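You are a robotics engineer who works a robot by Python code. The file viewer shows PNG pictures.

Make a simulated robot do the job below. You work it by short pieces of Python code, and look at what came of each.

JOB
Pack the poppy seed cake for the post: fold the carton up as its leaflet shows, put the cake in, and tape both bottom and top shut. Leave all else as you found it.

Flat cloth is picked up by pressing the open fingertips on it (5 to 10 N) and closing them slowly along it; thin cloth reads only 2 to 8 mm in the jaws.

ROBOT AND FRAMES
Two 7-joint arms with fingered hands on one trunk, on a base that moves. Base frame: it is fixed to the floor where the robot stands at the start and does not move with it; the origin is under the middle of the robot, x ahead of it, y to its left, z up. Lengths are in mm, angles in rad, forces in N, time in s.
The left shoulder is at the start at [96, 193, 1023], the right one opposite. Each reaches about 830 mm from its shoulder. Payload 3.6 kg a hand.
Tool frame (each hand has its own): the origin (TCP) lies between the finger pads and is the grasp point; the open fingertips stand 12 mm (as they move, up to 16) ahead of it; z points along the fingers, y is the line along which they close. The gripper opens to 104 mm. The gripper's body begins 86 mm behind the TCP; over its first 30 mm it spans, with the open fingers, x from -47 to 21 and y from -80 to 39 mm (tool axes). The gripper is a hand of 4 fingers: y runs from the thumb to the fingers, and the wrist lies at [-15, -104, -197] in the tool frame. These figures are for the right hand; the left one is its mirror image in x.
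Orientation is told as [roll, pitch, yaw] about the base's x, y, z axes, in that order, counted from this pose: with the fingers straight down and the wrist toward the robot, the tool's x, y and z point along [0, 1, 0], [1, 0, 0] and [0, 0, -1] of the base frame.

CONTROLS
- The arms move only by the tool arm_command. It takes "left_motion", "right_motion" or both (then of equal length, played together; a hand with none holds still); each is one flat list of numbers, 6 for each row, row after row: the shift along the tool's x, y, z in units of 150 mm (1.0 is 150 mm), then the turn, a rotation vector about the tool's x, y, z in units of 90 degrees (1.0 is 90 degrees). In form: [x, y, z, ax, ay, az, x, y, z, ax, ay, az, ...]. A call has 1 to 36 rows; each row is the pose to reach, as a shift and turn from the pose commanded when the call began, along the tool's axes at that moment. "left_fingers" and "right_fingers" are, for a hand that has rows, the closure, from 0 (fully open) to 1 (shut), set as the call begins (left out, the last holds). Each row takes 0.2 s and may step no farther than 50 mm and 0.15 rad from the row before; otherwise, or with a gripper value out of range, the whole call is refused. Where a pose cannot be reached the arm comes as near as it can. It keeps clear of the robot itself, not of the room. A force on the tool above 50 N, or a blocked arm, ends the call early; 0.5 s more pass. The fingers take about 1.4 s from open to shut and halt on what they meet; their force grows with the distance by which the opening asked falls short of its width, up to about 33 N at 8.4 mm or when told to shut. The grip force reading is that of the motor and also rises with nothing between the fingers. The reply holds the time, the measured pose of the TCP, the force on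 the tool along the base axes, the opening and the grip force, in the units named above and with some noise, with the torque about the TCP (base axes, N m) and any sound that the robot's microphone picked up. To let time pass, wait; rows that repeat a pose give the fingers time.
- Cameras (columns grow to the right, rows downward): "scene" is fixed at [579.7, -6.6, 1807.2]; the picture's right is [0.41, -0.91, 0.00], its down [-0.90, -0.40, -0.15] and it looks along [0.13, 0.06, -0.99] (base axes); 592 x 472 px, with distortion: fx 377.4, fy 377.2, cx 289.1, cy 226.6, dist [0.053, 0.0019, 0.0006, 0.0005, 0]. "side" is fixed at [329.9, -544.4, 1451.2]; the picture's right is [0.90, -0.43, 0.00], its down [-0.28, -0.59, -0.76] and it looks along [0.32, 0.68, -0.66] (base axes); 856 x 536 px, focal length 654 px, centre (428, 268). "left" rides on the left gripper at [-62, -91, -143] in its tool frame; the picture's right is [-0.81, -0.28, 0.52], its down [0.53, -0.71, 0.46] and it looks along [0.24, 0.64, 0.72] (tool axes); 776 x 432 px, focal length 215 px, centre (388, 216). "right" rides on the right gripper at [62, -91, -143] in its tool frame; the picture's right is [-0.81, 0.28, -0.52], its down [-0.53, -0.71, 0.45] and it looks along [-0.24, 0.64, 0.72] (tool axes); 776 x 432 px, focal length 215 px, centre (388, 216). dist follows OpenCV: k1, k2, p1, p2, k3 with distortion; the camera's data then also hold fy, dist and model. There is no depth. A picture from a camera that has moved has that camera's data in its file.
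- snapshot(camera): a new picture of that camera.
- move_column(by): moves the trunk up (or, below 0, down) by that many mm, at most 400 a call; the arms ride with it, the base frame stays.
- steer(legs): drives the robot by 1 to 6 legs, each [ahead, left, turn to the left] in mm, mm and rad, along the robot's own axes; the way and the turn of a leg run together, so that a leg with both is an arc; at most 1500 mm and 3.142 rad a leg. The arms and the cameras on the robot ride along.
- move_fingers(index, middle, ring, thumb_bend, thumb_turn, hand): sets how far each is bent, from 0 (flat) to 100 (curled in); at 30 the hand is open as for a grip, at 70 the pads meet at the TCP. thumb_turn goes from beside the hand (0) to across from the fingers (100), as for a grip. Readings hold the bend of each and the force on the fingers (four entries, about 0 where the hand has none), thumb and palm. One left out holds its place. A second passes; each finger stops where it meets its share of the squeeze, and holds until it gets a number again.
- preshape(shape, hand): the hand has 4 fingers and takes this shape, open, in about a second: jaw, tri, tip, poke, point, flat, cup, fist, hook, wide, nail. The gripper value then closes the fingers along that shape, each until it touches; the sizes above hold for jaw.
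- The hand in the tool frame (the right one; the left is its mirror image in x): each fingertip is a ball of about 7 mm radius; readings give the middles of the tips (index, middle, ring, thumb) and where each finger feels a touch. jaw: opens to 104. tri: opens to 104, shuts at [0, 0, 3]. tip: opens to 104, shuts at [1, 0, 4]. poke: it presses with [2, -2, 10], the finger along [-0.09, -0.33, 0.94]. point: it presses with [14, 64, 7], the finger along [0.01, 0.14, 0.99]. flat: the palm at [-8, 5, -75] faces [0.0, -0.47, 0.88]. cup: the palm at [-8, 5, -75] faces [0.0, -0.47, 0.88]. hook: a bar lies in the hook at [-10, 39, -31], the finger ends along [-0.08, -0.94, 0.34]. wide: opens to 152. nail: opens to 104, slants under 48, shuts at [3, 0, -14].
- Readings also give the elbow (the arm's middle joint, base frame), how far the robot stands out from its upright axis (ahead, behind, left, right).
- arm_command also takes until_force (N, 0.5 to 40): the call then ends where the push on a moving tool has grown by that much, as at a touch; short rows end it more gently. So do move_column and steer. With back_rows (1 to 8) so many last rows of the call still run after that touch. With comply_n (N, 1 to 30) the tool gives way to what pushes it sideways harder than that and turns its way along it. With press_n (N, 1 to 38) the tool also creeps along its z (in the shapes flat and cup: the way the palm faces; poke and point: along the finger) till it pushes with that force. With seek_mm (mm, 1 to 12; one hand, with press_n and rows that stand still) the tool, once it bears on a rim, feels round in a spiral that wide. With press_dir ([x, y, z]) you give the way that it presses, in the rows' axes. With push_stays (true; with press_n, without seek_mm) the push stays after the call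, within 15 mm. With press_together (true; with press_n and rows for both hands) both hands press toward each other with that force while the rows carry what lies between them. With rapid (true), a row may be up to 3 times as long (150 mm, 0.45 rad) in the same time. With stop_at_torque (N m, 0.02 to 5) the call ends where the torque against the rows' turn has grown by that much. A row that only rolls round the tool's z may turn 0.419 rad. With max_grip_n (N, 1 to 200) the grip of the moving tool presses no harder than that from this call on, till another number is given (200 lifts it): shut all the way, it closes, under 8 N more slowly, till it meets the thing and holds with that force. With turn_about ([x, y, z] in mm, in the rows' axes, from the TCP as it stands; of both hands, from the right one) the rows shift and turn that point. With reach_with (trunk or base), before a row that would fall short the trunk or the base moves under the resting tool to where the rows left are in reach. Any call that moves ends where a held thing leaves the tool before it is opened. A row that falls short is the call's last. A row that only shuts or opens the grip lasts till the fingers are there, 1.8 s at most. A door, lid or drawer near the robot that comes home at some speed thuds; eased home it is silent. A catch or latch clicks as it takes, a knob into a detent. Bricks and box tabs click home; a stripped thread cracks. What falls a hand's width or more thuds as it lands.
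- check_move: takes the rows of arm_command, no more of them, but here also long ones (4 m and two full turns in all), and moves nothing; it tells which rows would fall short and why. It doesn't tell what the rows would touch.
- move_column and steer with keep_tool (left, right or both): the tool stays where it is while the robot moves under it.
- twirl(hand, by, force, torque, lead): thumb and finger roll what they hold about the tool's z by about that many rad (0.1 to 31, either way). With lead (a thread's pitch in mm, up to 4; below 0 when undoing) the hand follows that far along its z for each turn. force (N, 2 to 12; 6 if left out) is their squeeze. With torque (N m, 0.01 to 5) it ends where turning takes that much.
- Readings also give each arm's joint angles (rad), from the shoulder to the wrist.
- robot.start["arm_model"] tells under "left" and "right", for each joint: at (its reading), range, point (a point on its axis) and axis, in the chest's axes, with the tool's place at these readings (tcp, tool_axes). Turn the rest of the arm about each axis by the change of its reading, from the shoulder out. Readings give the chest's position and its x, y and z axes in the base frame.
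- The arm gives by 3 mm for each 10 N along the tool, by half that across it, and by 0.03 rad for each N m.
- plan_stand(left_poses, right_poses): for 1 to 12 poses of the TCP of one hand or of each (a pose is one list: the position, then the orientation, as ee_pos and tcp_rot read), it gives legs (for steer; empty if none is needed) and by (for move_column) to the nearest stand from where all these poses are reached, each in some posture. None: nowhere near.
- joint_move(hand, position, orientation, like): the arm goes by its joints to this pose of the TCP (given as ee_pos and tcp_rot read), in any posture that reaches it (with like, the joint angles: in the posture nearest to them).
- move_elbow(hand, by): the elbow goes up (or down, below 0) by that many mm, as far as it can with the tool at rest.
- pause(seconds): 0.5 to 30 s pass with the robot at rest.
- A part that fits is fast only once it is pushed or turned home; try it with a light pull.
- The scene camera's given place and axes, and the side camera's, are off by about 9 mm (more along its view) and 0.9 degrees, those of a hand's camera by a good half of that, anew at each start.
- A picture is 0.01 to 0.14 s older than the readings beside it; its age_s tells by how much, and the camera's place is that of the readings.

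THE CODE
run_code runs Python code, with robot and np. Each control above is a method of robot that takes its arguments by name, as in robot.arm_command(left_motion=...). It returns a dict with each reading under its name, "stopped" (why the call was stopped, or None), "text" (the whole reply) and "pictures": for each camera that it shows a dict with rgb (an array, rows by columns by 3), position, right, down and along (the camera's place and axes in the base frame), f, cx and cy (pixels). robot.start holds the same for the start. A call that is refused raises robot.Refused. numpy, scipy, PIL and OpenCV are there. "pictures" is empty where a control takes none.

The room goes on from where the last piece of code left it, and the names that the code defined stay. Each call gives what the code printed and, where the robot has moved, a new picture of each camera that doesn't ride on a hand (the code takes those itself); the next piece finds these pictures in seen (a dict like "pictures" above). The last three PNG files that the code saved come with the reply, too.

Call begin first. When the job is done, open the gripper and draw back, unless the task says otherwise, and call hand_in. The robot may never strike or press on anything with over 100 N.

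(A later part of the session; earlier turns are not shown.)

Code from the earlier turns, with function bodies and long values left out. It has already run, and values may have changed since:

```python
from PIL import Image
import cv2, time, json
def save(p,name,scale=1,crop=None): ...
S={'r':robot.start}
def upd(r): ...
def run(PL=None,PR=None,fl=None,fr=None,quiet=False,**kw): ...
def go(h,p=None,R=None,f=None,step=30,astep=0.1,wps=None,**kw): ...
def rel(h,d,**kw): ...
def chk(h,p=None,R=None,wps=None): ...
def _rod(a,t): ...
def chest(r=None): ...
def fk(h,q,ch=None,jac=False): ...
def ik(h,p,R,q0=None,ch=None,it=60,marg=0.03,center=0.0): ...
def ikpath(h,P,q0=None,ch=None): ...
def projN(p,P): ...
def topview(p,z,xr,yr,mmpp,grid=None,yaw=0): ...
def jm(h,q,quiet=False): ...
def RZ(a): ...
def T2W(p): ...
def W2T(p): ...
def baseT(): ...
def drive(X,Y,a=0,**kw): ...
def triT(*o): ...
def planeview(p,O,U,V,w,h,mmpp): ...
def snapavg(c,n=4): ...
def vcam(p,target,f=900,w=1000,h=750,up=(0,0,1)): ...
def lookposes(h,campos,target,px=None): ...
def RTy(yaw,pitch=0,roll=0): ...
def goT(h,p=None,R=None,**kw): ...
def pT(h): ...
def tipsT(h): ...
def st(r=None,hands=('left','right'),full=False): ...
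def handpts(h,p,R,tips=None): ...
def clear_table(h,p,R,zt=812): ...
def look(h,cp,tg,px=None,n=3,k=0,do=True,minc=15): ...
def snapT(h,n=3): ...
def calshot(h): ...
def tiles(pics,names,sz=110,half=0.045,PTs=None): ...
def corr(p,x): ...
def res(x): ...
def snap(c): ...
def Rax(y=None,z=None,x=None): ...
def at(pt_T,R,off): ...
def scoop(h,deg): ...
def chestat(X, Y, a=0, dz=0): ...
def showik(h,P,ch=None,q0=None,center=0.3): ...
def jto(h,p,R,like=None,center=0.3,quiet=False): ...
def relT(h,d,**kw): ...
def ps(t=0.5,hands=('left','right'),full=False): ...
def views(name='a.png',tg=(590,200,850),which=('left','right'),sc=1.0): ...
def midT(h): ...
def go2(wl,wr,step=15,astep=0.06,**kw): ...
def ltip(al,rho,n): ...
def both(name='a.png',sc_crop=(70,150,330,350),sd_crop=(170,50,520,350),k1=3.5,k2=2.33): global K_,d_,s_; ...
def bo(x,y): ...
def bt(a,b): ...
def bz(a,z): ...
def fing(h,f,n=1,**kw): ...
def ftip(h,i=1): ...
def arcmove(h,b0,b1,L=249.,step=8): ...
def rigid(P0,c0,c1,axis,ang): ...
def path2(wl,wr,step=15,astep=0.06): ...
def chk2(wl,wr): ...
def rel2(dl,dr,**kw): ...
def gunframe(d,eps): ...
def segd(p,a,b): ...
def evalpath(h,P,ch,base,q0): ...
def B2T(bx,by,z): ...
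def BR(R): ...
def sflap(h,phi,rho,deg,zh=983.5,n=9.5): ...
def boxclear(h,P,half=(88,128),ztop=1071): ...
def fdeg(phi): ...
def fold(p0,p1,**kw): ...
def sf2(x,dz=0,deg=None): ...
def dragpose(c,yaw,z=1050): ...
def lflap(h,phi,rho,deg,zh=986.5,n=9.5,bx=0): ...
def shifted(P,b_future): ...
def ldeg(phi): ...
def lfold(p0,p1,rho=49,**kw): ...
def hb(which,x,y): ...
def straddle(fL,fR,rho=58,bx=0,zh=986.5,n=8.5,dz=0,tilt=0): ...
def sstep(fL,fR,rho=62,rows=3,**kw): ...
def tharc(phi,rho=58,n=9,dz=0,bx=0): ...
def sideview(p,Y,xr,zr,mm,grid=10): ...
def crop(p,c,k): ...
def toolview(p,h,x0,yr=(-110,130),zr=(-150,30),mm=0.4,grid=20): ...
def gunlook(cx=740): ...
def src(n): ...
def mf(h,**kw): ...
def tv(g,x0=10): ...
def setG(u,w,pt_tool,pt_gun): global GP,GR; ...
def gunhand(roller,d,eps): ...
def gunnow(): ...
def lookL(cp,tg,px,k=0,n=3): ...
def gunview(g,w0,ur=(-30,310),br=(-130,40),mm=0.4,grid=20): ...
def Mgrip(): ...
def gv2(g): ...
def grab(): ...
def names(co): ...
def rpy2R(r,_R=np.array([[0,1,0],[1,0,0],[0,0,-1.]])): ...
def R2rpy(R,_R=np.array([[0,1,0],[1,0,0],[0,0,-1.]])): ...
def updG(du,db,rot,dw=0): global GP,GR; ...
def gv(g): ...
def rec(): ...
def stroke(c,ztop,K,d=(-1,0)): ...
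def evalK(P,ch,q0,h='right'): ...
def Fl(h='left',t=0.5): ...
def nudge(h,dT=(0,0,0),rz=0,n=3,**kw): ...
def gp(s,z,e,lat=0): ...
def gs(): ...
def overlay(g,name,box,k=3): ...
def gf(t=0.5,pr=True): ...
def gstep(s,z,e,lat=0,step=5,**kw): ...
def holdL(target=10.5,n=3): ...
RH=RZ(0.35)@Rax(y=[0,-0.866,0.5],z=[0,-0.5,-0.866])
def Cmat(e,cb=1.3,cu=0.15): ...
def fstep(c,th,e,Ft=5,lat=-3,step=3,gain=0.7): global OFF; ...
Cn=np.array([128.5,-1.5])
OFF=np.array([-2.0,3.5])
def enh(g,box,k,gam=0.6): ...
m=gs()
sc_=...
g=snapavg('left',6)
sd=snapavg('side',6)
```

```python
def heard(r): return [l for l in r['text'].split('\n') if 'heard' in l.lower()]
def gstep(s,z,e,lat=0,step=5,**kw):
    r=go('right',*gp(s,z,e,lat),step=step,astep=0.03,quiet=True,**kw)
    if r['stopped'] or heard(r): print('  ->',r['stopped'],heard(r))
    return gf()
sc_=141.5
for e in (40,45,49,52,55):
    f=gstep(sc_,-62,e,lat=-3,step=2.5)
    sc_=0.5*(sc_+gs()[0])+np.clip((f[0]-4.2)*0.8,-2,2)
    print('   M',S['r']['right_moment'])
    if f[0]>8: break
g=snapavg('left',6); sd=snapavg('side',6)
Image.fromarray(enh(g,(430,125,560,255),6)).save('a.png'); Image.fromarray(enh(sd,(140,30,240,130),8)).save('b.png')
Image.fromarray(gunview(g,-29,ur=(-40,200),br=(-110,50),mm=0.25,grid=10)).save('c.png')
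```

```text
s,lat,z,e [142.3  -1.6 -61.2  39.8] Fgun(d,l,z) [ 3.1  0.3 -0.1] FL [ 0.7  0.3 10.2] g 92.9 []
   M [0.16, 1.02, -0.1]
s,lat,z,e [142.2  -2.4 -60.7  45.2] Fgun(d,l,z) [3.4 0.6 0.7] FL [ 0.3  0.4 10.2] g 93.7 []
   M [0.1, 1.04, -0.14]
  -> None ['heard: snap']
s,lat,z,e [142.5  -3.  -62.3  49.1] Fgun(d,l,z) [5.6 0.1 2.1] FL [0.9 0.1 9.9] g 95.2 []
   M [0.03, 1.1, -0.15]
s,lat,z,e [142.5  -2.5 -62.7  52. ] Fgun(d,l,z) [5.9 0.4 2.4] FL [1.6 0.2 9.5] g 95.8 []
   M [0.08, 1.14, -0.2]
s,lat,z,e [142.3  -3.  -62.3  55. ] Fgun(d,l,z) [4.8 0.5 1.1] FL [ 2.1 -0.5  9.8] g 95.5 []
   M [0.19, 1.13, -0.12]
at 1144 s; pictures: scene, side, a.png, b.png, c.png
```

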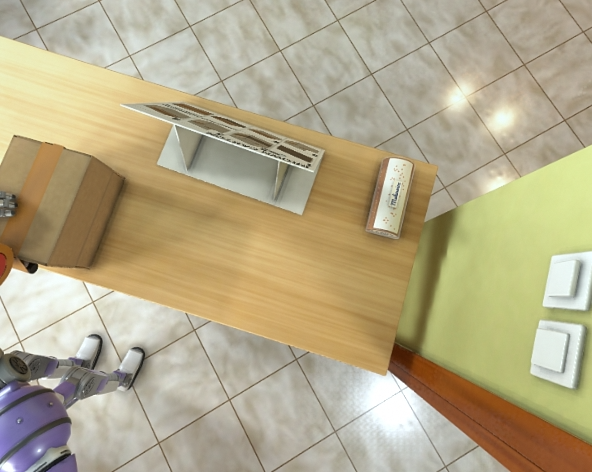

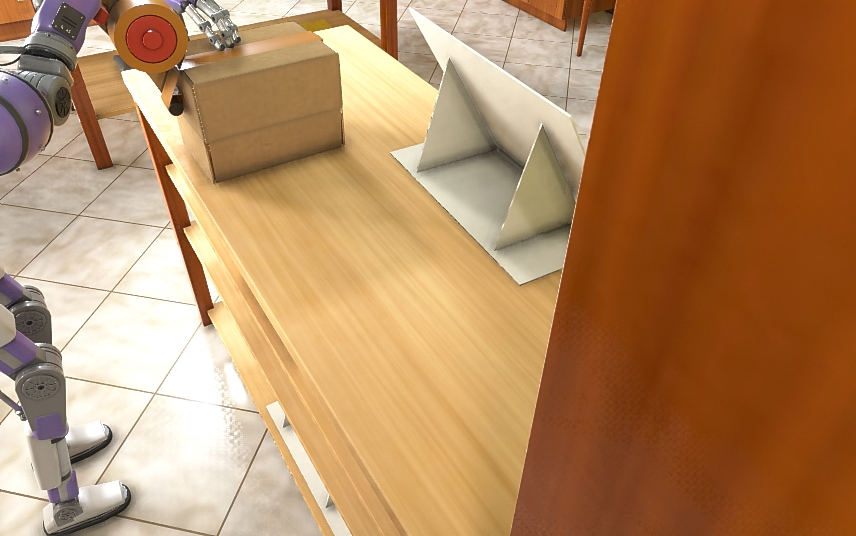

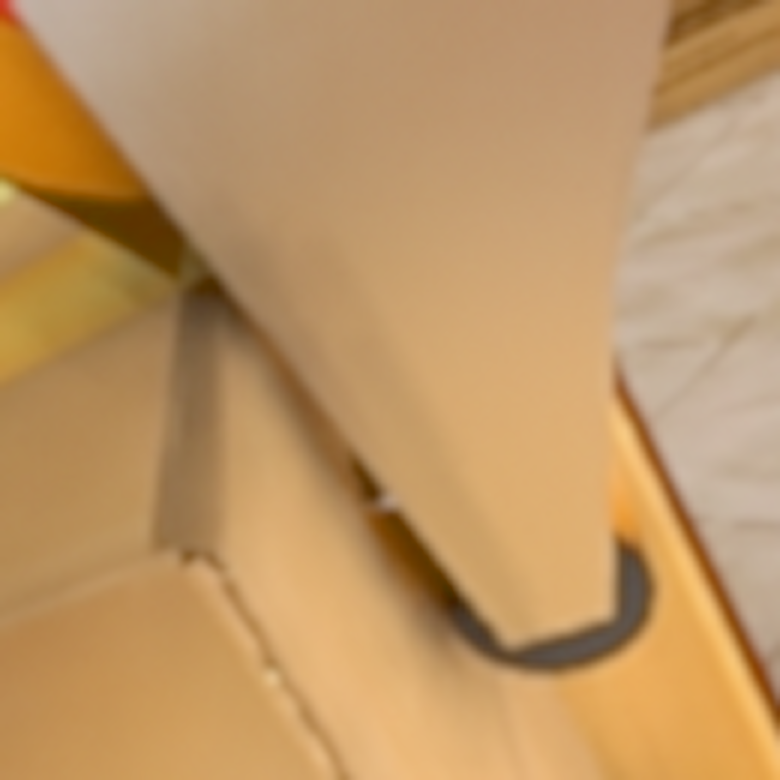

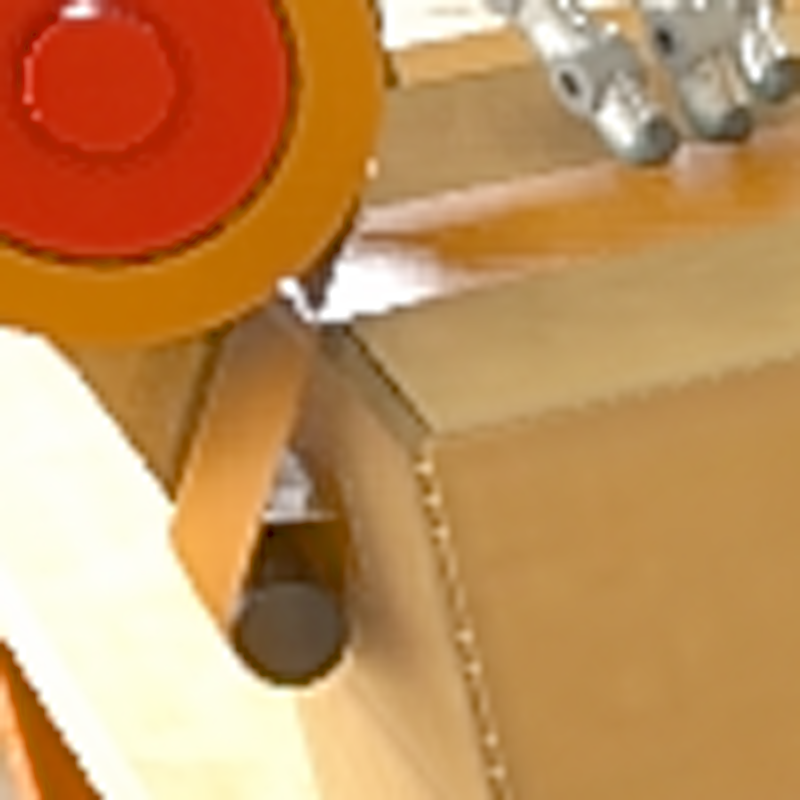

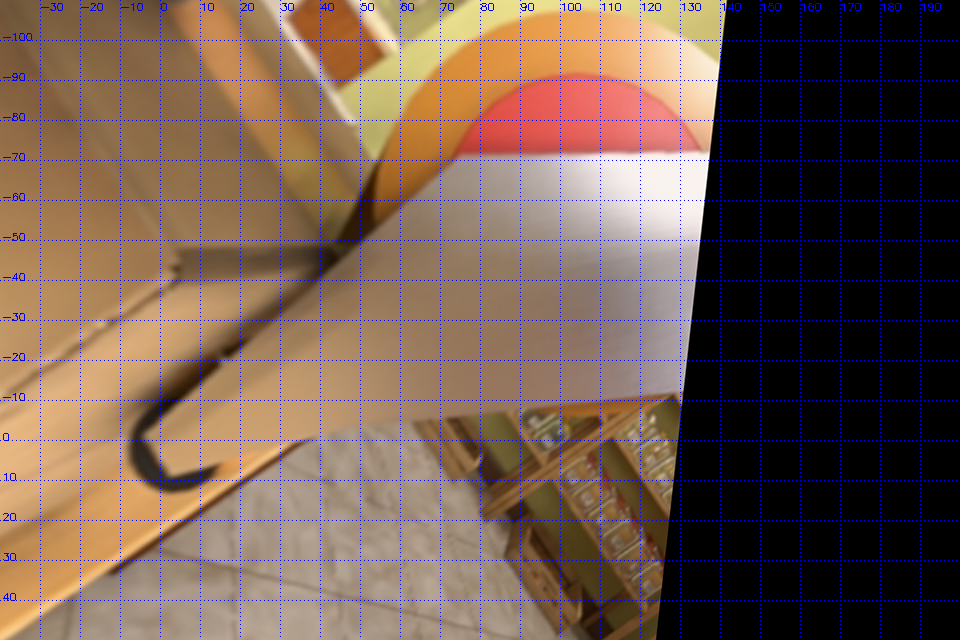

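```python
gstep(155,-62,55,lat=-3,step=4)
gstep(185,-55,55,lat=-3,step=10)
g=snapavg('left',6); Image.fromarray(enh(g,(400,110,600,330),4)).save('a.png')
relT('left',[0,10,30],step=8,quiet=True)
gstep(215,0,65,lat=-60,step=20)
sd=snapavg('side',6); Image.fromarray(enh(sd,(140,10,360,190),4,0.8)).save('b.png')
```

```text
s,lat,z,e [148.3  -3.2 -59.3  53.6] Fgun(d,l,z) [-0.1 -0.4  0.3] FL [ 1.3 -0.4  9.6] g 89.0 []
s,lat,z,e [185.7  -3.4 -55.6  55.2] Fgun(d,l,z) [-0.4  0.6  0.2] FL [ 1.1 -0.8 10.1] g 89.5 []
s,lat,z,e [215.1 -61.8   0.7  64.8] Fgun(d,l,z) [-0.1  0.1 -0. ] FL [-0.1 -0.1  0.2] g 87.9 []
at 1151 s; pictures: scene, side, a.png, b.png
```

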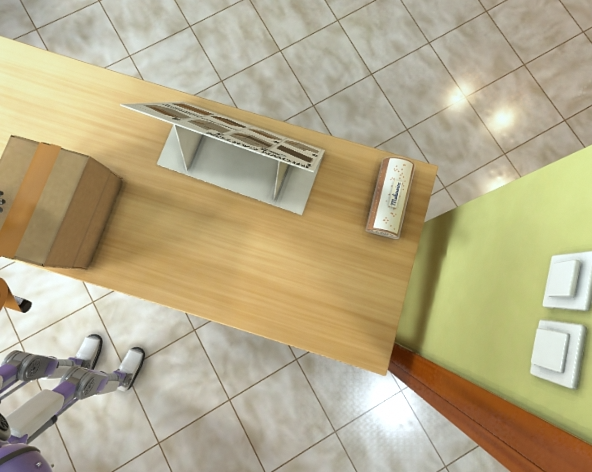

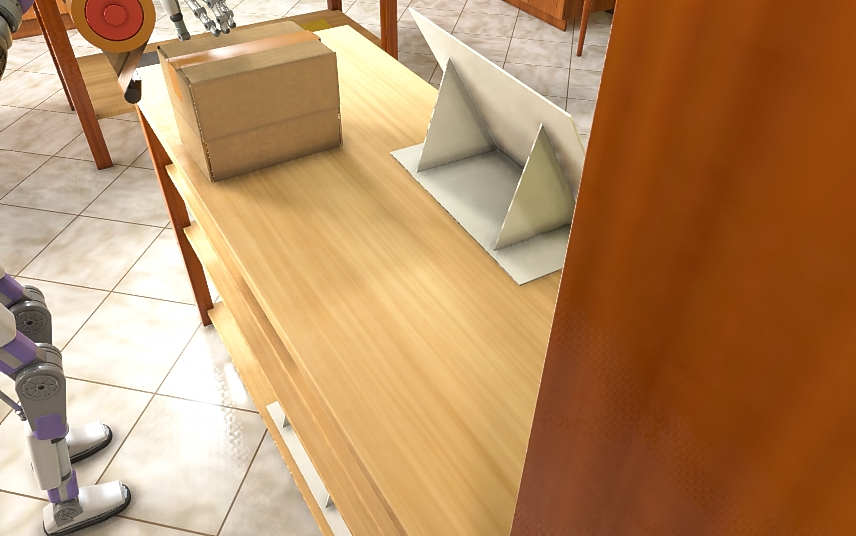

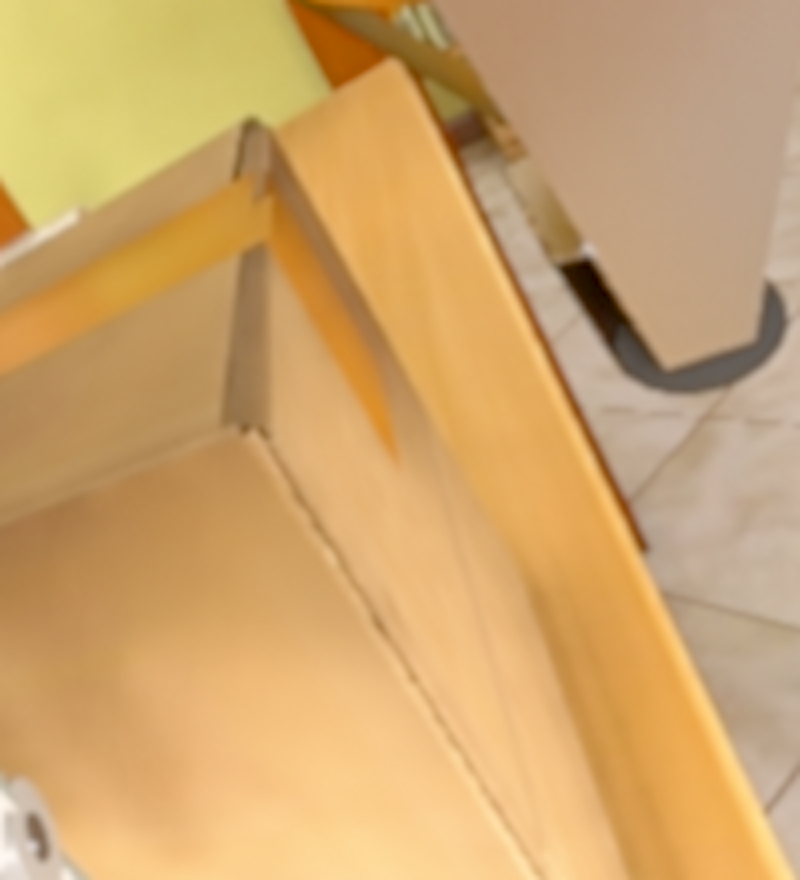

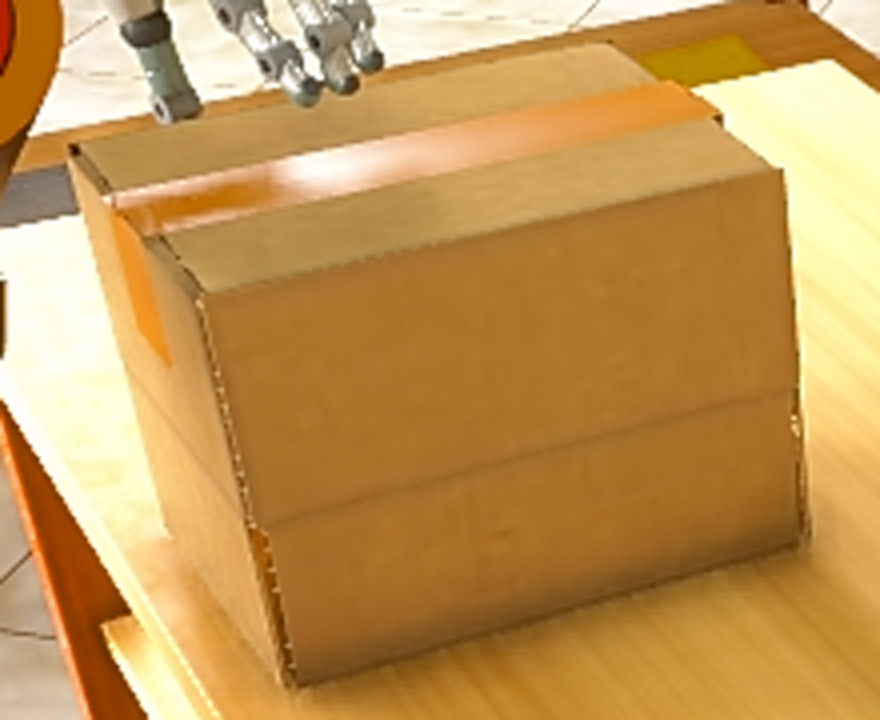

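```python
goT('left',[480,720,1060],RH,step=25,quiet=True)
go('right',*gunhand([360,360,1040],[-1,0],88),astep=0.08,quiet=True)
drive(190,640,0)
ps()
for cp in ([830,700,1050],[820,680,1100],[800,720,1000]):
  for px in ((560,160),(600,240),(520,330),(450,100)):
    o=[x for x in lookposes('left',T2W(cp),T2W([722,520,950]),px) if clear_table('left',x[1],x[2])>20]
    for x in o[:1]:
        pts=np.array([W2T(a) for a,_ in handpts('left',x[1],x[2])]); print(cp,px,round(x[0],2),W2T(x[1]).round(),x[3].round(2),'tips',pts[:4].round().tolist())
```

```text
drive stopped in leg 1: the robot was blocked (no touch is felt but through what it carries); the commanded pose is now the measured one [ 41.96  596.801  -0.005]
t 1157.2  baseT [ 41.96 596.8   -0.01] trunk [-530.0, 6.0]
  L pT [ 494.   724.2 1060.3] rpyT [-0.001 -0.522 -1.225] F [-0.4  0.1 -0.1] M [ 0.02 -0.01 -0.03] gap 102.7 g 0.0 ff [0.0, 0.0, 0.0, 0.0, 0.1, 0.1]
  R pT [ 400.3  425.  1272.4] rpyT [ 1.607 -0.148 -0.176] F [ 0.4 -0.2 -4. ] M [0.28 0.11 0.02] gap 32.4 g 89.3 ff [34.9, 21.1, 32.5, 0.0, 43.7, 45.8]
   right_touch : [[10.9, 21.2, -57.3], [-10.7, -5.1, -43.8], [-24.9, -6.0, -45.3], [15.8, -2.7, -41.4]]
   stops so far : 1
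at 1157 s; pictures: scene, side
```

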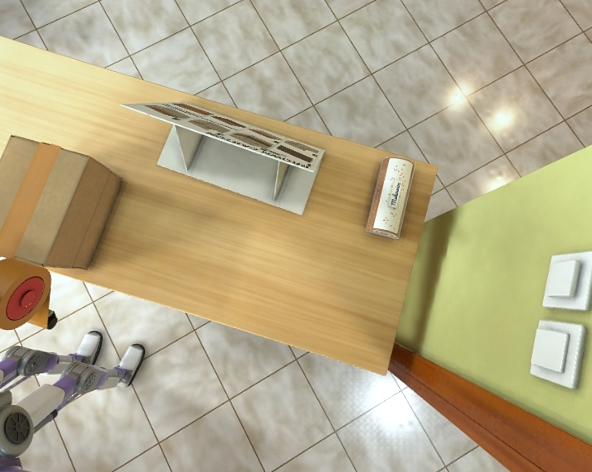

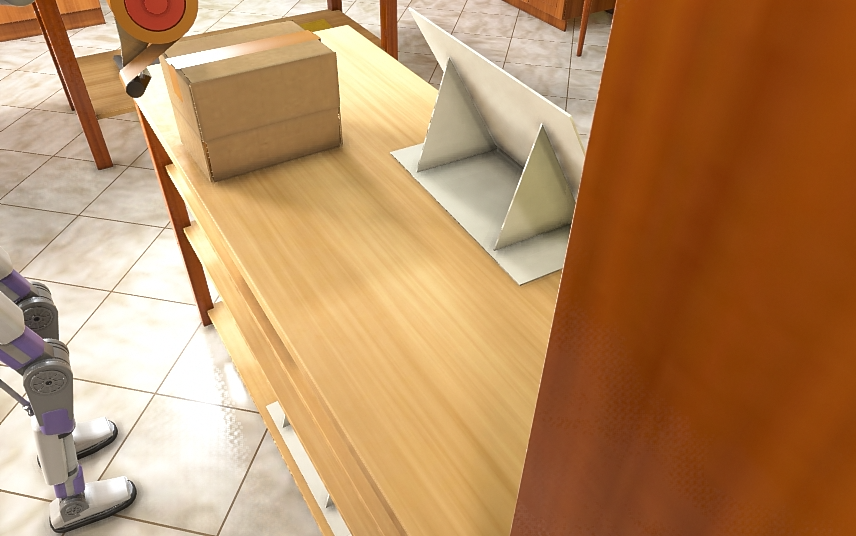

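```python
r=upd(robot.pause(seconds=0.5)); print(r['text'])
for h in ('left','right'):
    p,R,pts=fk(h,np.array(r[h+'_joint angles'])); print(h,[W2T(x).round().tolist() for x in pts[[0,3,5]]])
print(gunnow())
save(snapavg('left',2),'a.png'); save(snapavg('right',2),'b.png')
```

```text
time: 1157.7
left_ee_pos: [408.5, 775.7, 1060.3]
left_tcp_rot: [-0.002, -0.521, -1.11]
left_force: [-0.3, 0.4, 0.0]
left_mean force: [-0.01, -0.12, 0.09]
left_moment: [0.02, 0.03, -0.01]
left_finger_gap: 102.7
left_gripper_force: 0.1
left_shape: jaw
left_bend: [31.0, 30.0, 30.0, 30.0, 97.0]
left_finger forces: [0.0, 0.0, 0.0, 0.0, 0.0, 0.0]
left_fingertips: [[-5.6, 57.2, 3.1], [11.4, 58.8, 4.5], [28.0, 59.5, 0.0], [-0.3, -59.7, 2.1]]
left_joint angles: [0.63, 0.834, -0.452, 1.766, 1.822, -0.99, -0.929]
left_elbow: [65.0, 1029.0, 1125.4]
right_ee_pos: [349.5, 467.9, 1272.3]
right_tcp_rot: [1.607, -0.148, -0.062]
right_force: [-0.8, -0.5, -4.2]
right_mean force: [-0.12, 0.19, -3.98]
right_moment: [0.18, 0.15, 0.02]
right_finger_gap: 32.4
right_gripper_force: 88.9
right_shape: fingers
right_bend: [92.0, 97.0, 95.0, 97.0, 82.0]
right_finger forces: [35.0, 21.2, 32.5, 0.0, 43.7, 45.7]
right_fingertips: [[4.0, -11.9, -44.1], [-10.8, -12.2, -52.7], [-24.8, -13.2, -54.7], [19.8, 28.4, -25.7]]
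right_touch: [[10.9, 20.7, -57.3], [-10.3, -4.8, -43.7], [-25.5, -5.6, -45.1], [16.2, -2.2, -41.6]]
right_joint angles: [0.398, 1.813, -0.693, 2.396, 1.389, 0.585, 1.491]
right_elbow: [51.9, 105.0, 1370.2]
trunk travel left (down, up): [-530.0, 6.0]
robot x, y, heading: [-26.2, 597.7, 0.109]
stands out: [501.0, 260.0, 493.0, 573.0]
chest position: [-33.2, 597.6, 1309.6]
chest axes: [[0.983, 0.1098, -0.1469], [-0.1109, 0.9938, 0.0001], [0.146, 0.0162, 0.9891]]
stops so far: 1
left [[55.0, 722.0, 1307.0], [181.0, 1012.0, 1125.0], [445.0, 907.0, 1179.0]]
right [[54.0, 473.0, 1307.0], [61.0, 97.0, 1367.0], [268.0, 250.0, 1234.0]]
(array([ 372.915,  366.205, 1039.792]), array([[-0.032, -0.999, -0.003],
       [-0.003,  0.004, -1.   ],
       [ 0.999, -0.032, -0.003]]))
at 1158 s; pictures: scene, side, a.png, b.png
```

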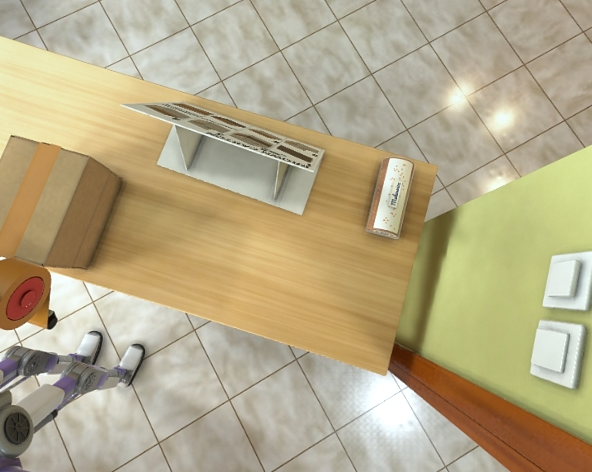

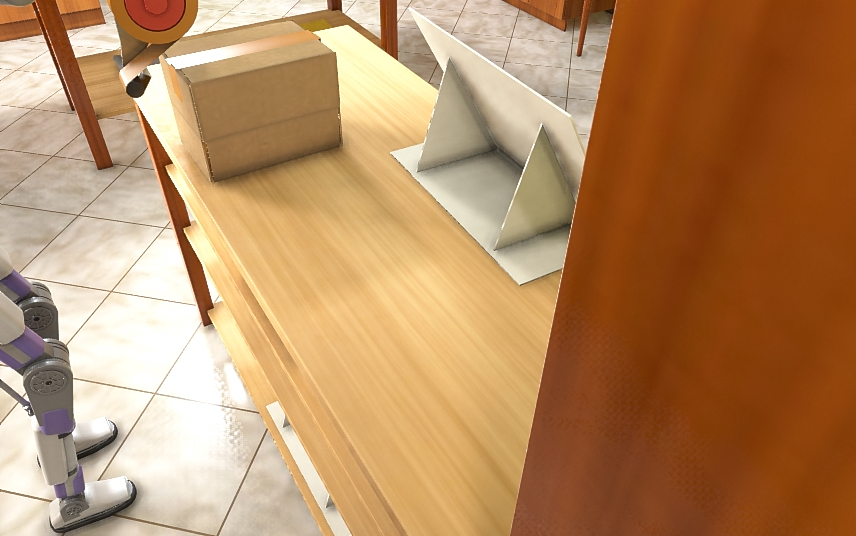

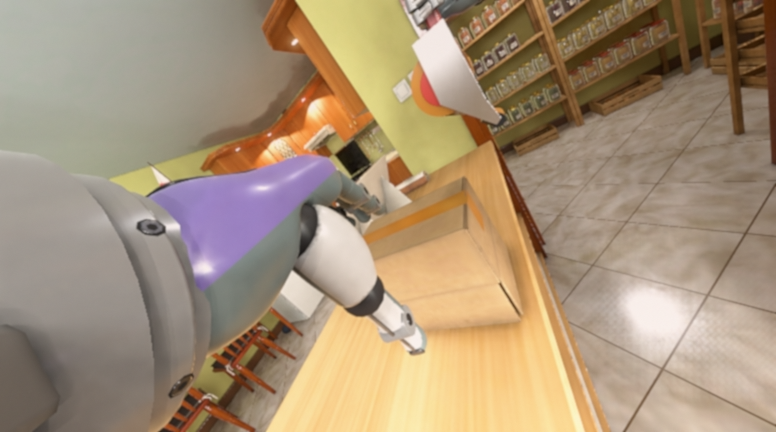

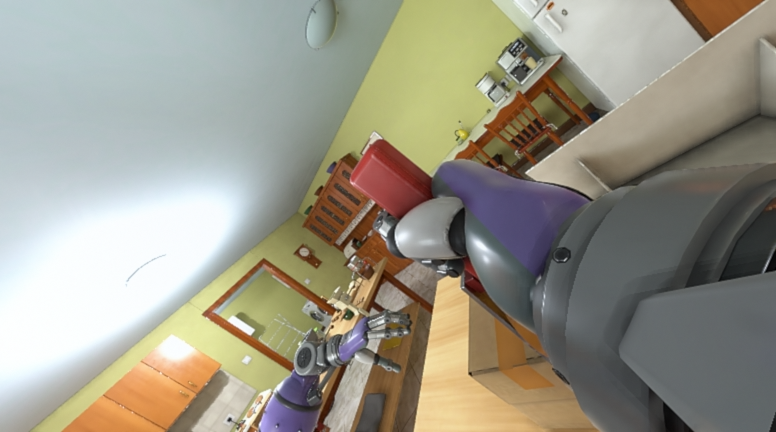

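```python
go('right',*gunhand([440,400,1040],[-1,0],90),astep=0.08,quiet=True)
r=upd(robot.move_elbow(hand='right',by=-200)); print(r['stopped'],r['right_joint angles'],W2T(r['right_elbow']))
r=upd(robot.steer(legs=[[40.,0.,0.]])); print(r['stopped'],baseT())
ps(full=True)
```

```text
None [0.508, 1.292, -0.482, 2.225, 1.323, 0.021, 1.471] [ 111.607  107.099 1224.1  ]
stopped in leg 1: the robot was blocked (no touch is felt but through what it carries); the commanded pose is now the measured one [ 57.841 600.116  -0.006]
t 1162.5  baseT [ 57.84 600.12  -0.01] trunk [-530.0, 6.0]
  L pT [ 507.6  722.8 1060.7] rpyT [-0.003 -0.522 -1.224] F [-0.2  0.2 -0.1] M [-0.03 -0.03  0.01] gap 102.7 g 0.0 ff [0.1, 0.0, 0.1, 0.1, 0.0, 0.0]
     q [0.63, 0.834, -0.452, 1.766, 1.822, -0.99, -0.929] elbowT [ 195. 1010. 1129.] tips [[-5.6, 57.2, 3.1], [11.4, 58.8, 4.5], [28.0, 59.5, 0.0], [-0.3, -59.7, 2.1]] [31.0, 30.0, 30.0, 30.0, 97.0]
  R pT [ 487.5  460.4 1270.2] rpyT [ 1.6   -0.118 -0.175] F [ 0.3  0.1 -4. ] M [ 0.2   0.1  -0.02] gap 32.8 g 68.7 ff [26.5, 11.9, 23.2, 0.1, 32.6, 41.8]
     q [0.508, 1.292, -0.482, 2.225, 1.323, 0.021, 1.471] elbowT [ 125.  107. 1225.] tips [[4.3, -10.8, -44.1], [-9.5, -13.1, -52.4], [-24.2, -16.0, -53.2], [23.8, 28.2, -27.0]] [92.0, 97.0, 94.0, 97.0, 81.0]
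   right_touch : [[10.9, 21.5, -64.7], [-9.5, -6.4, -43.9], [-25.3, -6.8, -45.0], [18.3, -1.8, -42.5]]
   stops so far : 2
at 1163 s; pictures: scene, side
```

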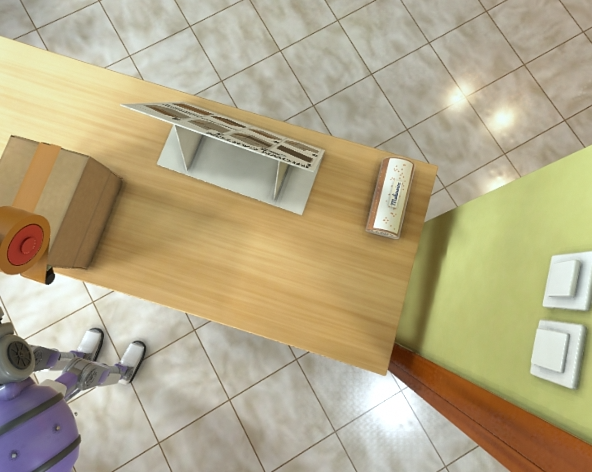

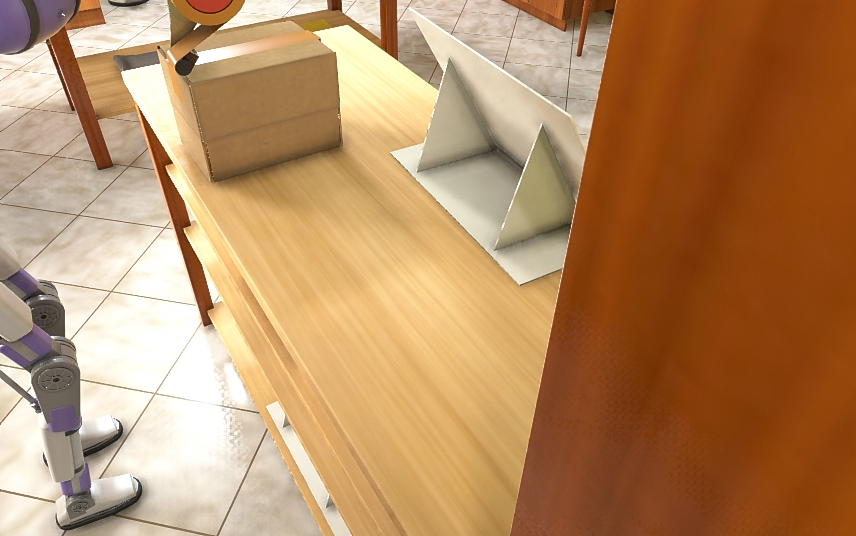

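```python
for i in range(10):
    r=upd(robot.pause(seconds=0.5)); print(r['time'],r['right_gripper_force'],r['right_finger forces'],r['right_bend'],r['right_mean force'])
sc=snapavg('scene',3); save(sc,'a.png',4,(0,220,220,450)); sd=snapavg('side',3); save(sd,'b.png',3,(0,230,320,536))
```

```text
1163.1 85.8 [32.2, 20.4, 29.7, 0.0, 43.9, 44.7] [93.0, 97.0, 95.0, 97.0, 81.0] [0.18, 0.26, -4.0]
1163.6 86.1 [33.2, 16.9, 33.1, 0.0, 41.0, 46.9] [92.0, 97.0, 95.0, 97.0, 82.0] [-0.34, -0.03, -4.21]
1164.1 90.0 [34.5, 18.9, 34.4, 0.0, 45.9, 46.7] [92.0, 97.0, 95.0, 97.0, 81.0] [-0.09, 0.49, -4.37]
1164.6 89.6 [34.4, 18.8, 34.2, 0.0, 45.9, 46.8] [92.0, 97.0, 95.0, 97.0, 81.0] [0.0, -0.15, -4.5]
1165.1 89.9 [34.4, 19.0, 34.2, 0.0, 45.9, 46.7] [92.0, 97.0, 95.0, 97.0, 81.0] [-0.16, 0.14, -3.8]
1165.6 90.4 [34.6, 18.9, 34.1, 0.0, 46.0, 46.7] [92.0, 97.0, 95.0, 97.0, 81.0] [-0.08, 0.18, -3.78]
1166.1 89.8 [34.4, 18.9, 34.3, 0.0, 45.8, 46.7] [92.0, 97.0, 95.0, 97.0, 81.0] [-0.07, -0.32, -4.2]
1166.6 90.1 [34.5, 18.9, 34.2, 0.0, 45.8, 46.6] [92.0, 97.0, 95.0, 97.0, 81.0] [0.08, -0.06, -3.91]
1167.1 90.1 [34.3, 18.9, 34.1, 0.0, 45.9, 46.8] [92.0, 97.0, 95.0, 97.0, 81.0] [0.27, -0.17, -3.98]
1167.7 89.3 [34.4, 18.9, 34.2, 0.1, 45.9, 46.8] [92.0, 97.0, 95.0, 97.0, 81.0] [0.04, 0.09, -4.27]
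at 1168 s; pictures: scene, side, a.png, b.png
```

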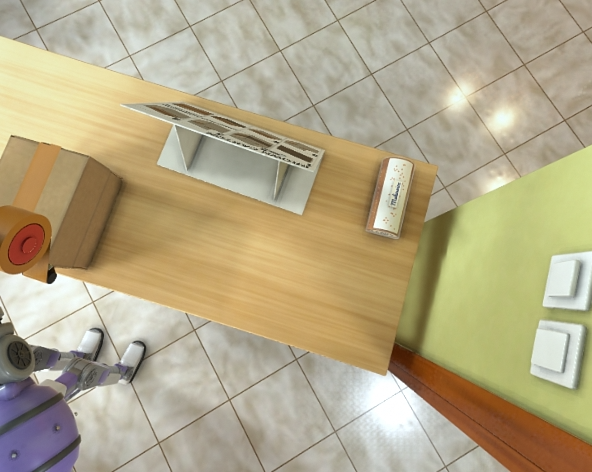

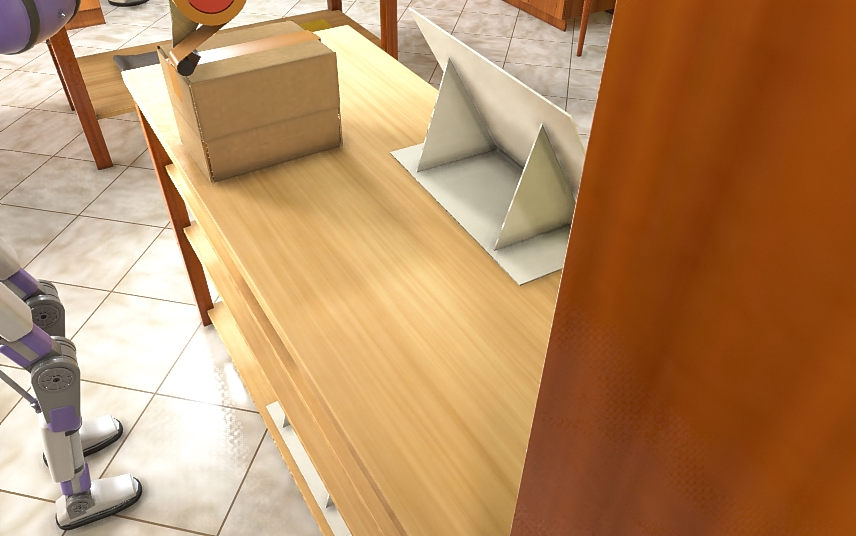

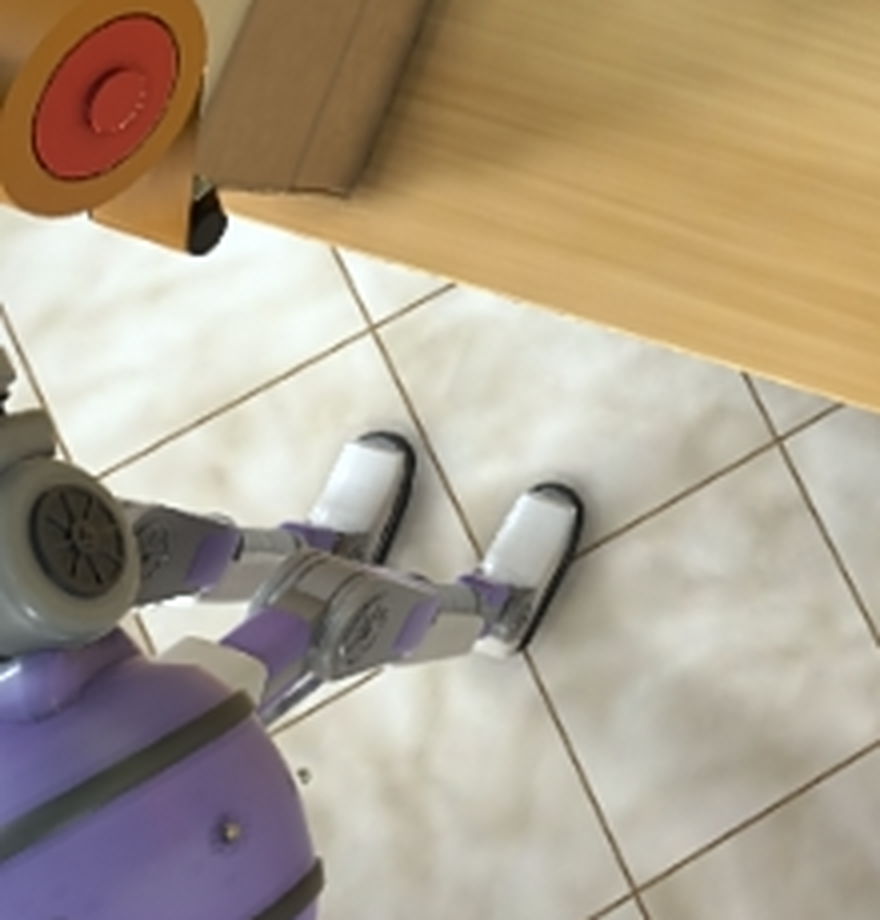

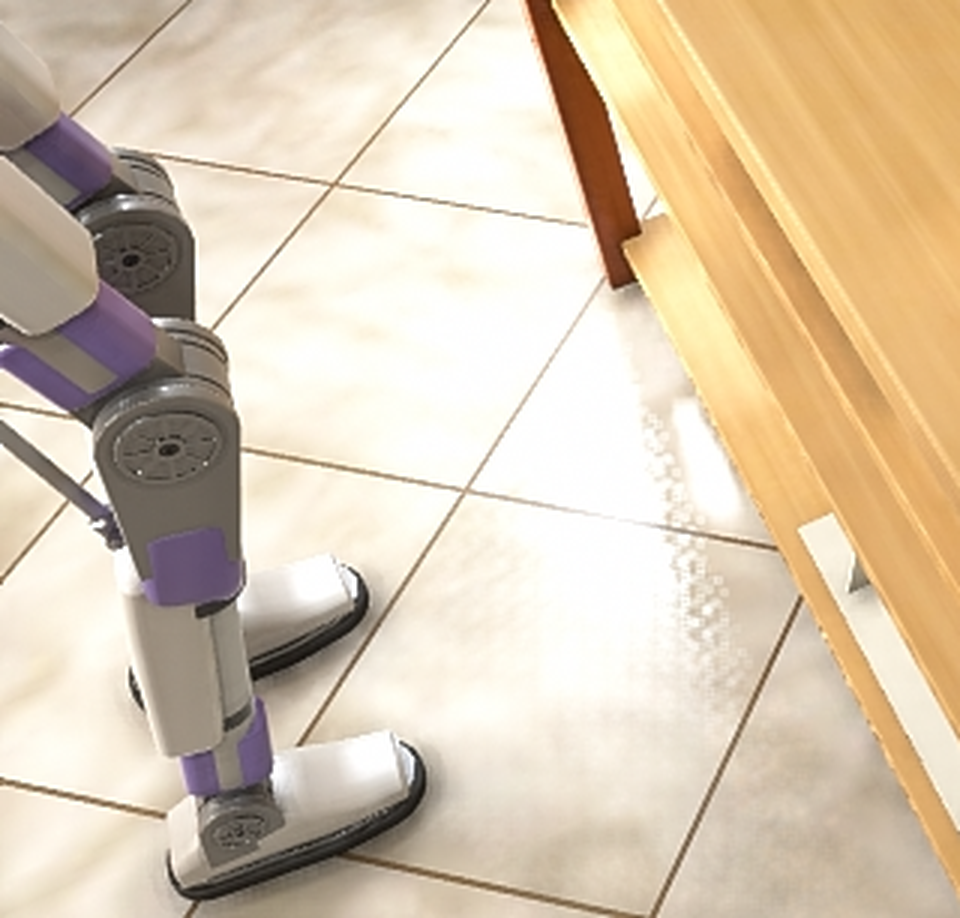

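```python
mf('right',index=91); upd(robot.pause(seconds=1)); print(S['r']['right_gripper_force'],S['r']['right_finger forces'])
mf('right',ring=94); upd(robot.pause(seconds=1)); print(S['r']['right_gripper_force'],S['r']['right_finger forces'])
for i in range(4):
    r=upd(robot.pause(seconds=0.5)); print(r['time'],r['right_gripper_force'],r['right_finger forces'],r['right_bend'],r['right_mean force'])
```

```text
bend [90.0, 97.0, 95.0, 97.0, 83.0] ff [27.6, 21.5, 32.6, 0.1, 43.9, 44.4] tips [[4.1, -12.1, -40.0], [-11.4, -12.1, -52.8], [-25.2, -14.0, -53.2], [20.2, 28.1, -25.7]] F [-0.3 -0.3 -4.2] M [0.23, 0.12, -0.01] [[11.2, 22.8, -59.7], [-11.1, -4.1, -44.3], [-26.6, -6.6, -45.3], [15.6, -1.3, -41.3]]
84.9 [27.8, 21.6, 32.8, 0.0, 44.1, 44.3]
bend [90.0, 97.0, 94.0, 97.0, 82.0] ff [20.9, 12.4, 24.2, 0.0, 31.1, 38.5] tips [[4.8, -11.8, -40.3], [-10.5, -12.7, -52.1], [-24.7, -15.1, -51.9], [23.9, 27.8, -24.6]] F [-0.2 -1.  -4.1] M [0.23, 0.08, -0.01] [[11.4, 22.0, -66.5], [-10.2, -5.0, -44.5], [-24.6, -5.8, -43.4], [18.1, -2.2, -42.7]]
68.3 [24.0, 11.8, 25.4, 0.0, 35.7, 39.5]
1172.3 64.7 [22.4, 14.7, 23.0, 0.0, 31.6, 37.9] [91.0, 97.0, 94.0, 97.0, 82.0] [-0.16, -0.13, -4.5]
1172.8 84.7 [30.7, 20.6, 29.1, 0.1, 45.6, 42.7] [91.0, 97.0, 95.0, 97.0, 82.0] [-0.11, -0.19, -3.95]
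1173.3 63.9 [21.7, 11.6, 23.6, 0.0, 32.6, 38.6] [91.0, 96.0, 94.0, 97.0, 82.0] [-0.27, -0.06, -4.38]
1173.8 74.6 [25.7, 18.3, 28.7, 0.0, 35.8, 40.5] [91.0, 97.0, 94.0, 97.0, 82.0] [-0.2, -0.24, -4.12]
at 1174 s; pictures: scene, side
```

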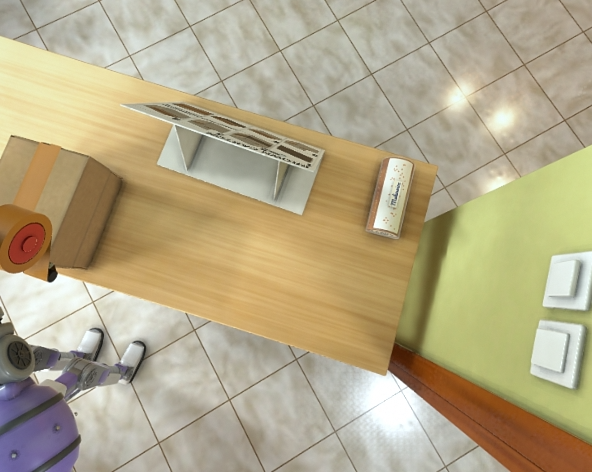

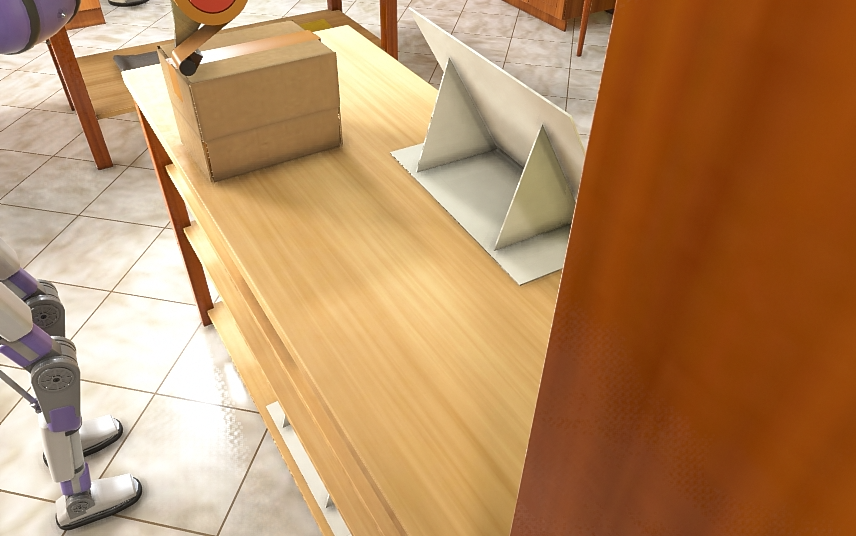

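```python
go('right',*gunhand([520,330,1030],[-1,0],90),astep=0.08,quiet=True)
go('right',*gunhand([540,330,880],[-1,0],90),astep=0.08,quiet=True)
def watch(n=4):
    for i in range(n):
        r=upd(robot.pause(seconds=0.5)); print('  ',r['right_gripper_force'],r['right_finger forces'],r['right_bend'])
watch(2)
mf('right',thumb_bend=92,thumb_turn=72); watch()
mf('right',middle=95); watch()
sd=snapavg('side',3); Image.fromarray(overlay(sd,'',(200,0,480,300),3)).save('c.png')
```

```text
84.8 [30.7, 16.6, 31.2, 0.0, 47.8, 42.6] [91.0, 97.0, 95.0, 97.0, 82.0]
   84.4 [30.6, 16.5, 31.2, 0.0, 47.8, 42.6] [91.0, 97.0, 95.0, 97.0, 82.0]
bend [92.0, 97.0, 95.0, 89.0, 77.0] ff [16.8, 22.1, 33.1, 0.0, 0.1, 27.9] tips [[4.2, -13.8, -43.2], [-10.8, -12.2, -52.3], [-25.2, -14.4, -53.8], [30.6, 17.7, -15.1]] F [-1.   0.1 -3.6] M [0.26, 0.18, -0.01] [[9.4, 20.1, -55.2], [-10.5, -4.2, -43.7], [-26.9, -5.6, -45.1], None]
   52.2 [17.9, 22.9, 34.2, 0.0, 0.7, 29.6] [92.0, 98.0, 95.0, 90.0, 78.0]
   52.4 [17.9, 22.8, 34.2, 0.0, 0.5, 29.7] [92.0, 98.0, 95.0, 90.0, 78.0]
   52.6 [17.9, 22.8, 34.2, 0.0, 0.7, 29.6] [92.0, 98.0, 95.0, 90.0, 78.0]
   52.6 [17.9, 22.8, 34.1, 0.0, 0.7, 29.6] [92.0, 98.0, 95.0, 90.0, 78.0]
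bend [91.0, 94.0, 94.0, 93.0, 81.0] ff [10.9, 1.4, 28.0, 0.1, 7.3, 18.0] tips [[4.8, -12.5, -41.6], [-10.7, -13.2, -46.9], [-23.9, -14.5, -52.2], [23.4, 23.3, -19.4]] F [ 0.1  0.5 -3.3] M [0.25, 0.12, -0.01] [[11.1, 20.6, -60.3], [-10.3, -5.0, -43.7], [-24.8, -5.8, -44.7], [14.8, -5.3, -40.1]]
   30.5 [9.1, 7.2, 23.0, 0.0, 1.9, 19.9] [91.0, 96.0, 94.0, 91.0, 79.0]
   30.0 [9.0, 4.3, 26.2, 0.1, 2.7, 19.0] [91.0, 96.0, 94.0, 91.0, 80.0]
   35.5 [10.7, 4.8, 29.4, 0.0, 7.4, 19.0] [91.0, 95.0, 94.0, 93.0, 81.0]
   30.4 [9.6, 5.1, 25.3, 0.1, 1.8, 19.7] [92.0, 96.0, 94.0, 89.0, 80.0]
at 1184 s; pictures: scene, side, c.png
```

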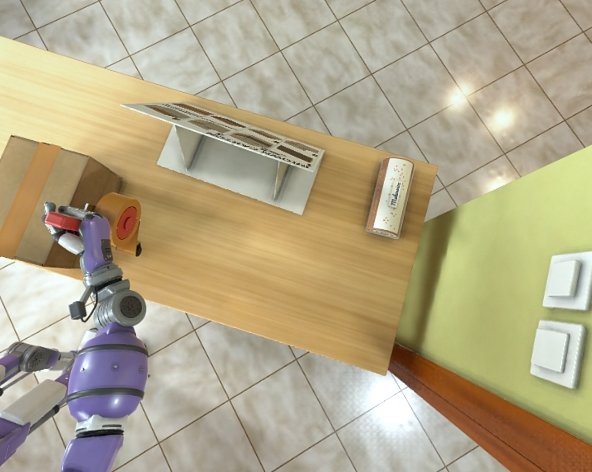

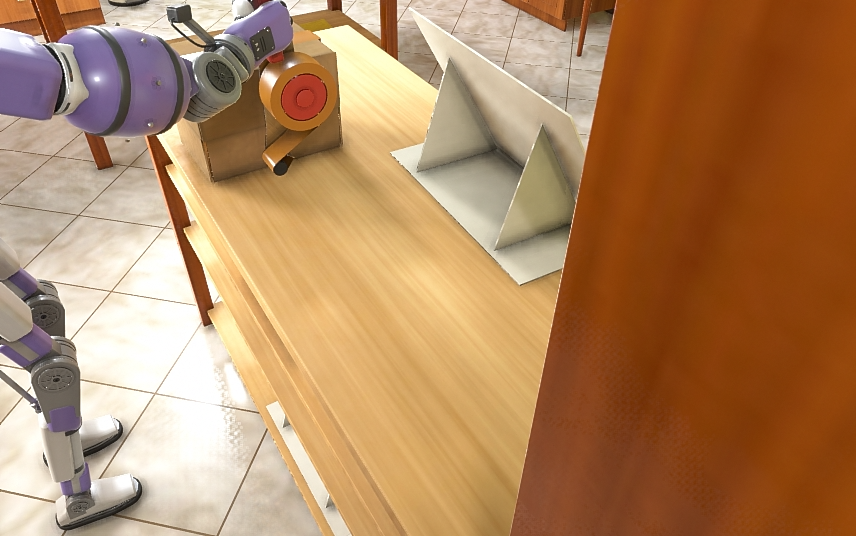

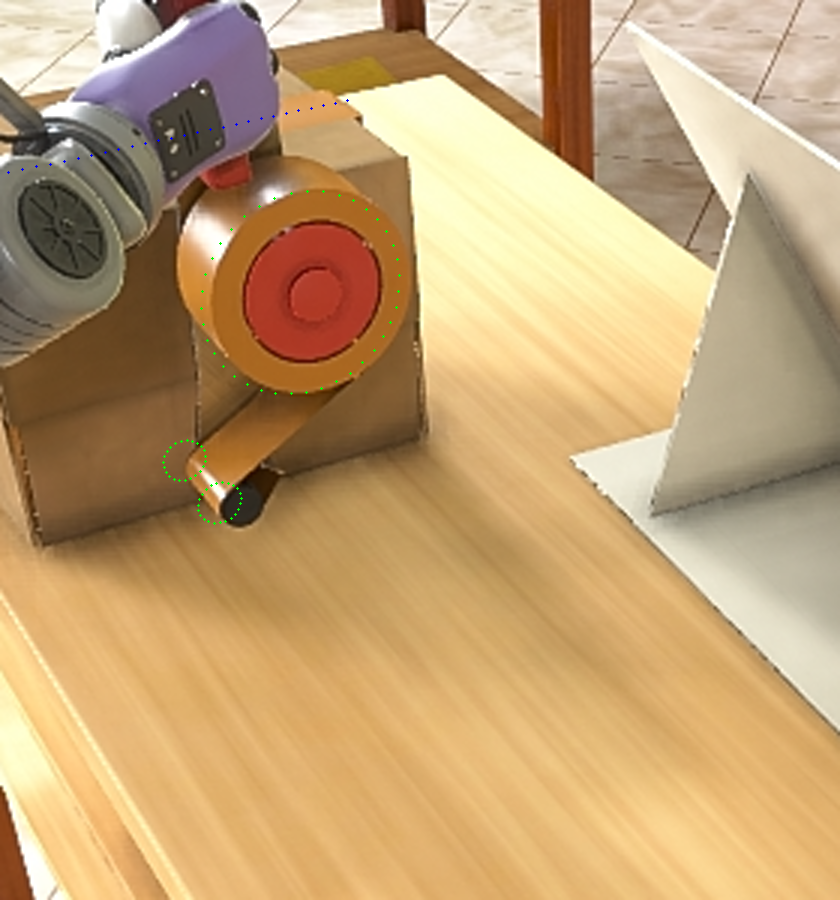

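```python
mf('right',index=100,middle=100,ring=100); watch(3)
if S['r']['right_gripper_force']<60:
    mf('right',thumb_bend=100,thumb_turn=72); watch(5)
sd=snapavg('side',3); Image.fromarray(overlay(sd,'',(200,0,480,300),3)).save('c.png')
```

```text
bend [94.0, 98.0, 97.0, 88.0, 78.0] ff [24.2, 25.8, 46.5, 0.0, 1.5, 39.7] tips [[4.3, -12.8, -47.9], [-10.6, -13.9, -52.6], [-23.8, -15.8, -57.0], [27.6, 22.4, -21.7]] F [ 0.6  0.  -4.7] M [0.23, 0.11, -0.03] [[11.4, 20.9, -65.0], [-10.6, -7.0, -45.5], [-29.7, 14.1, -46.2], [21.0, -5.1, -44.0]]
   73.1 [29.8, 29.3, 47.0, 0.0, 2.1, 37.6] [94.0, 97.0, 97.0, 91.0, 79.0]
   73.3 [29.8, 29.3, 47.0, 0.0, 2.0, 37.6] [94.0, 97.0, 97.0, 91.0, 79.0]
   73.5 [29.8, 29.3, 47.0, 0.0, 2.0, 37.7] [94.0, 97.0, 97.0, 91.0, 79.0]
at 1187 s; pictures: scene, side, c.png
```

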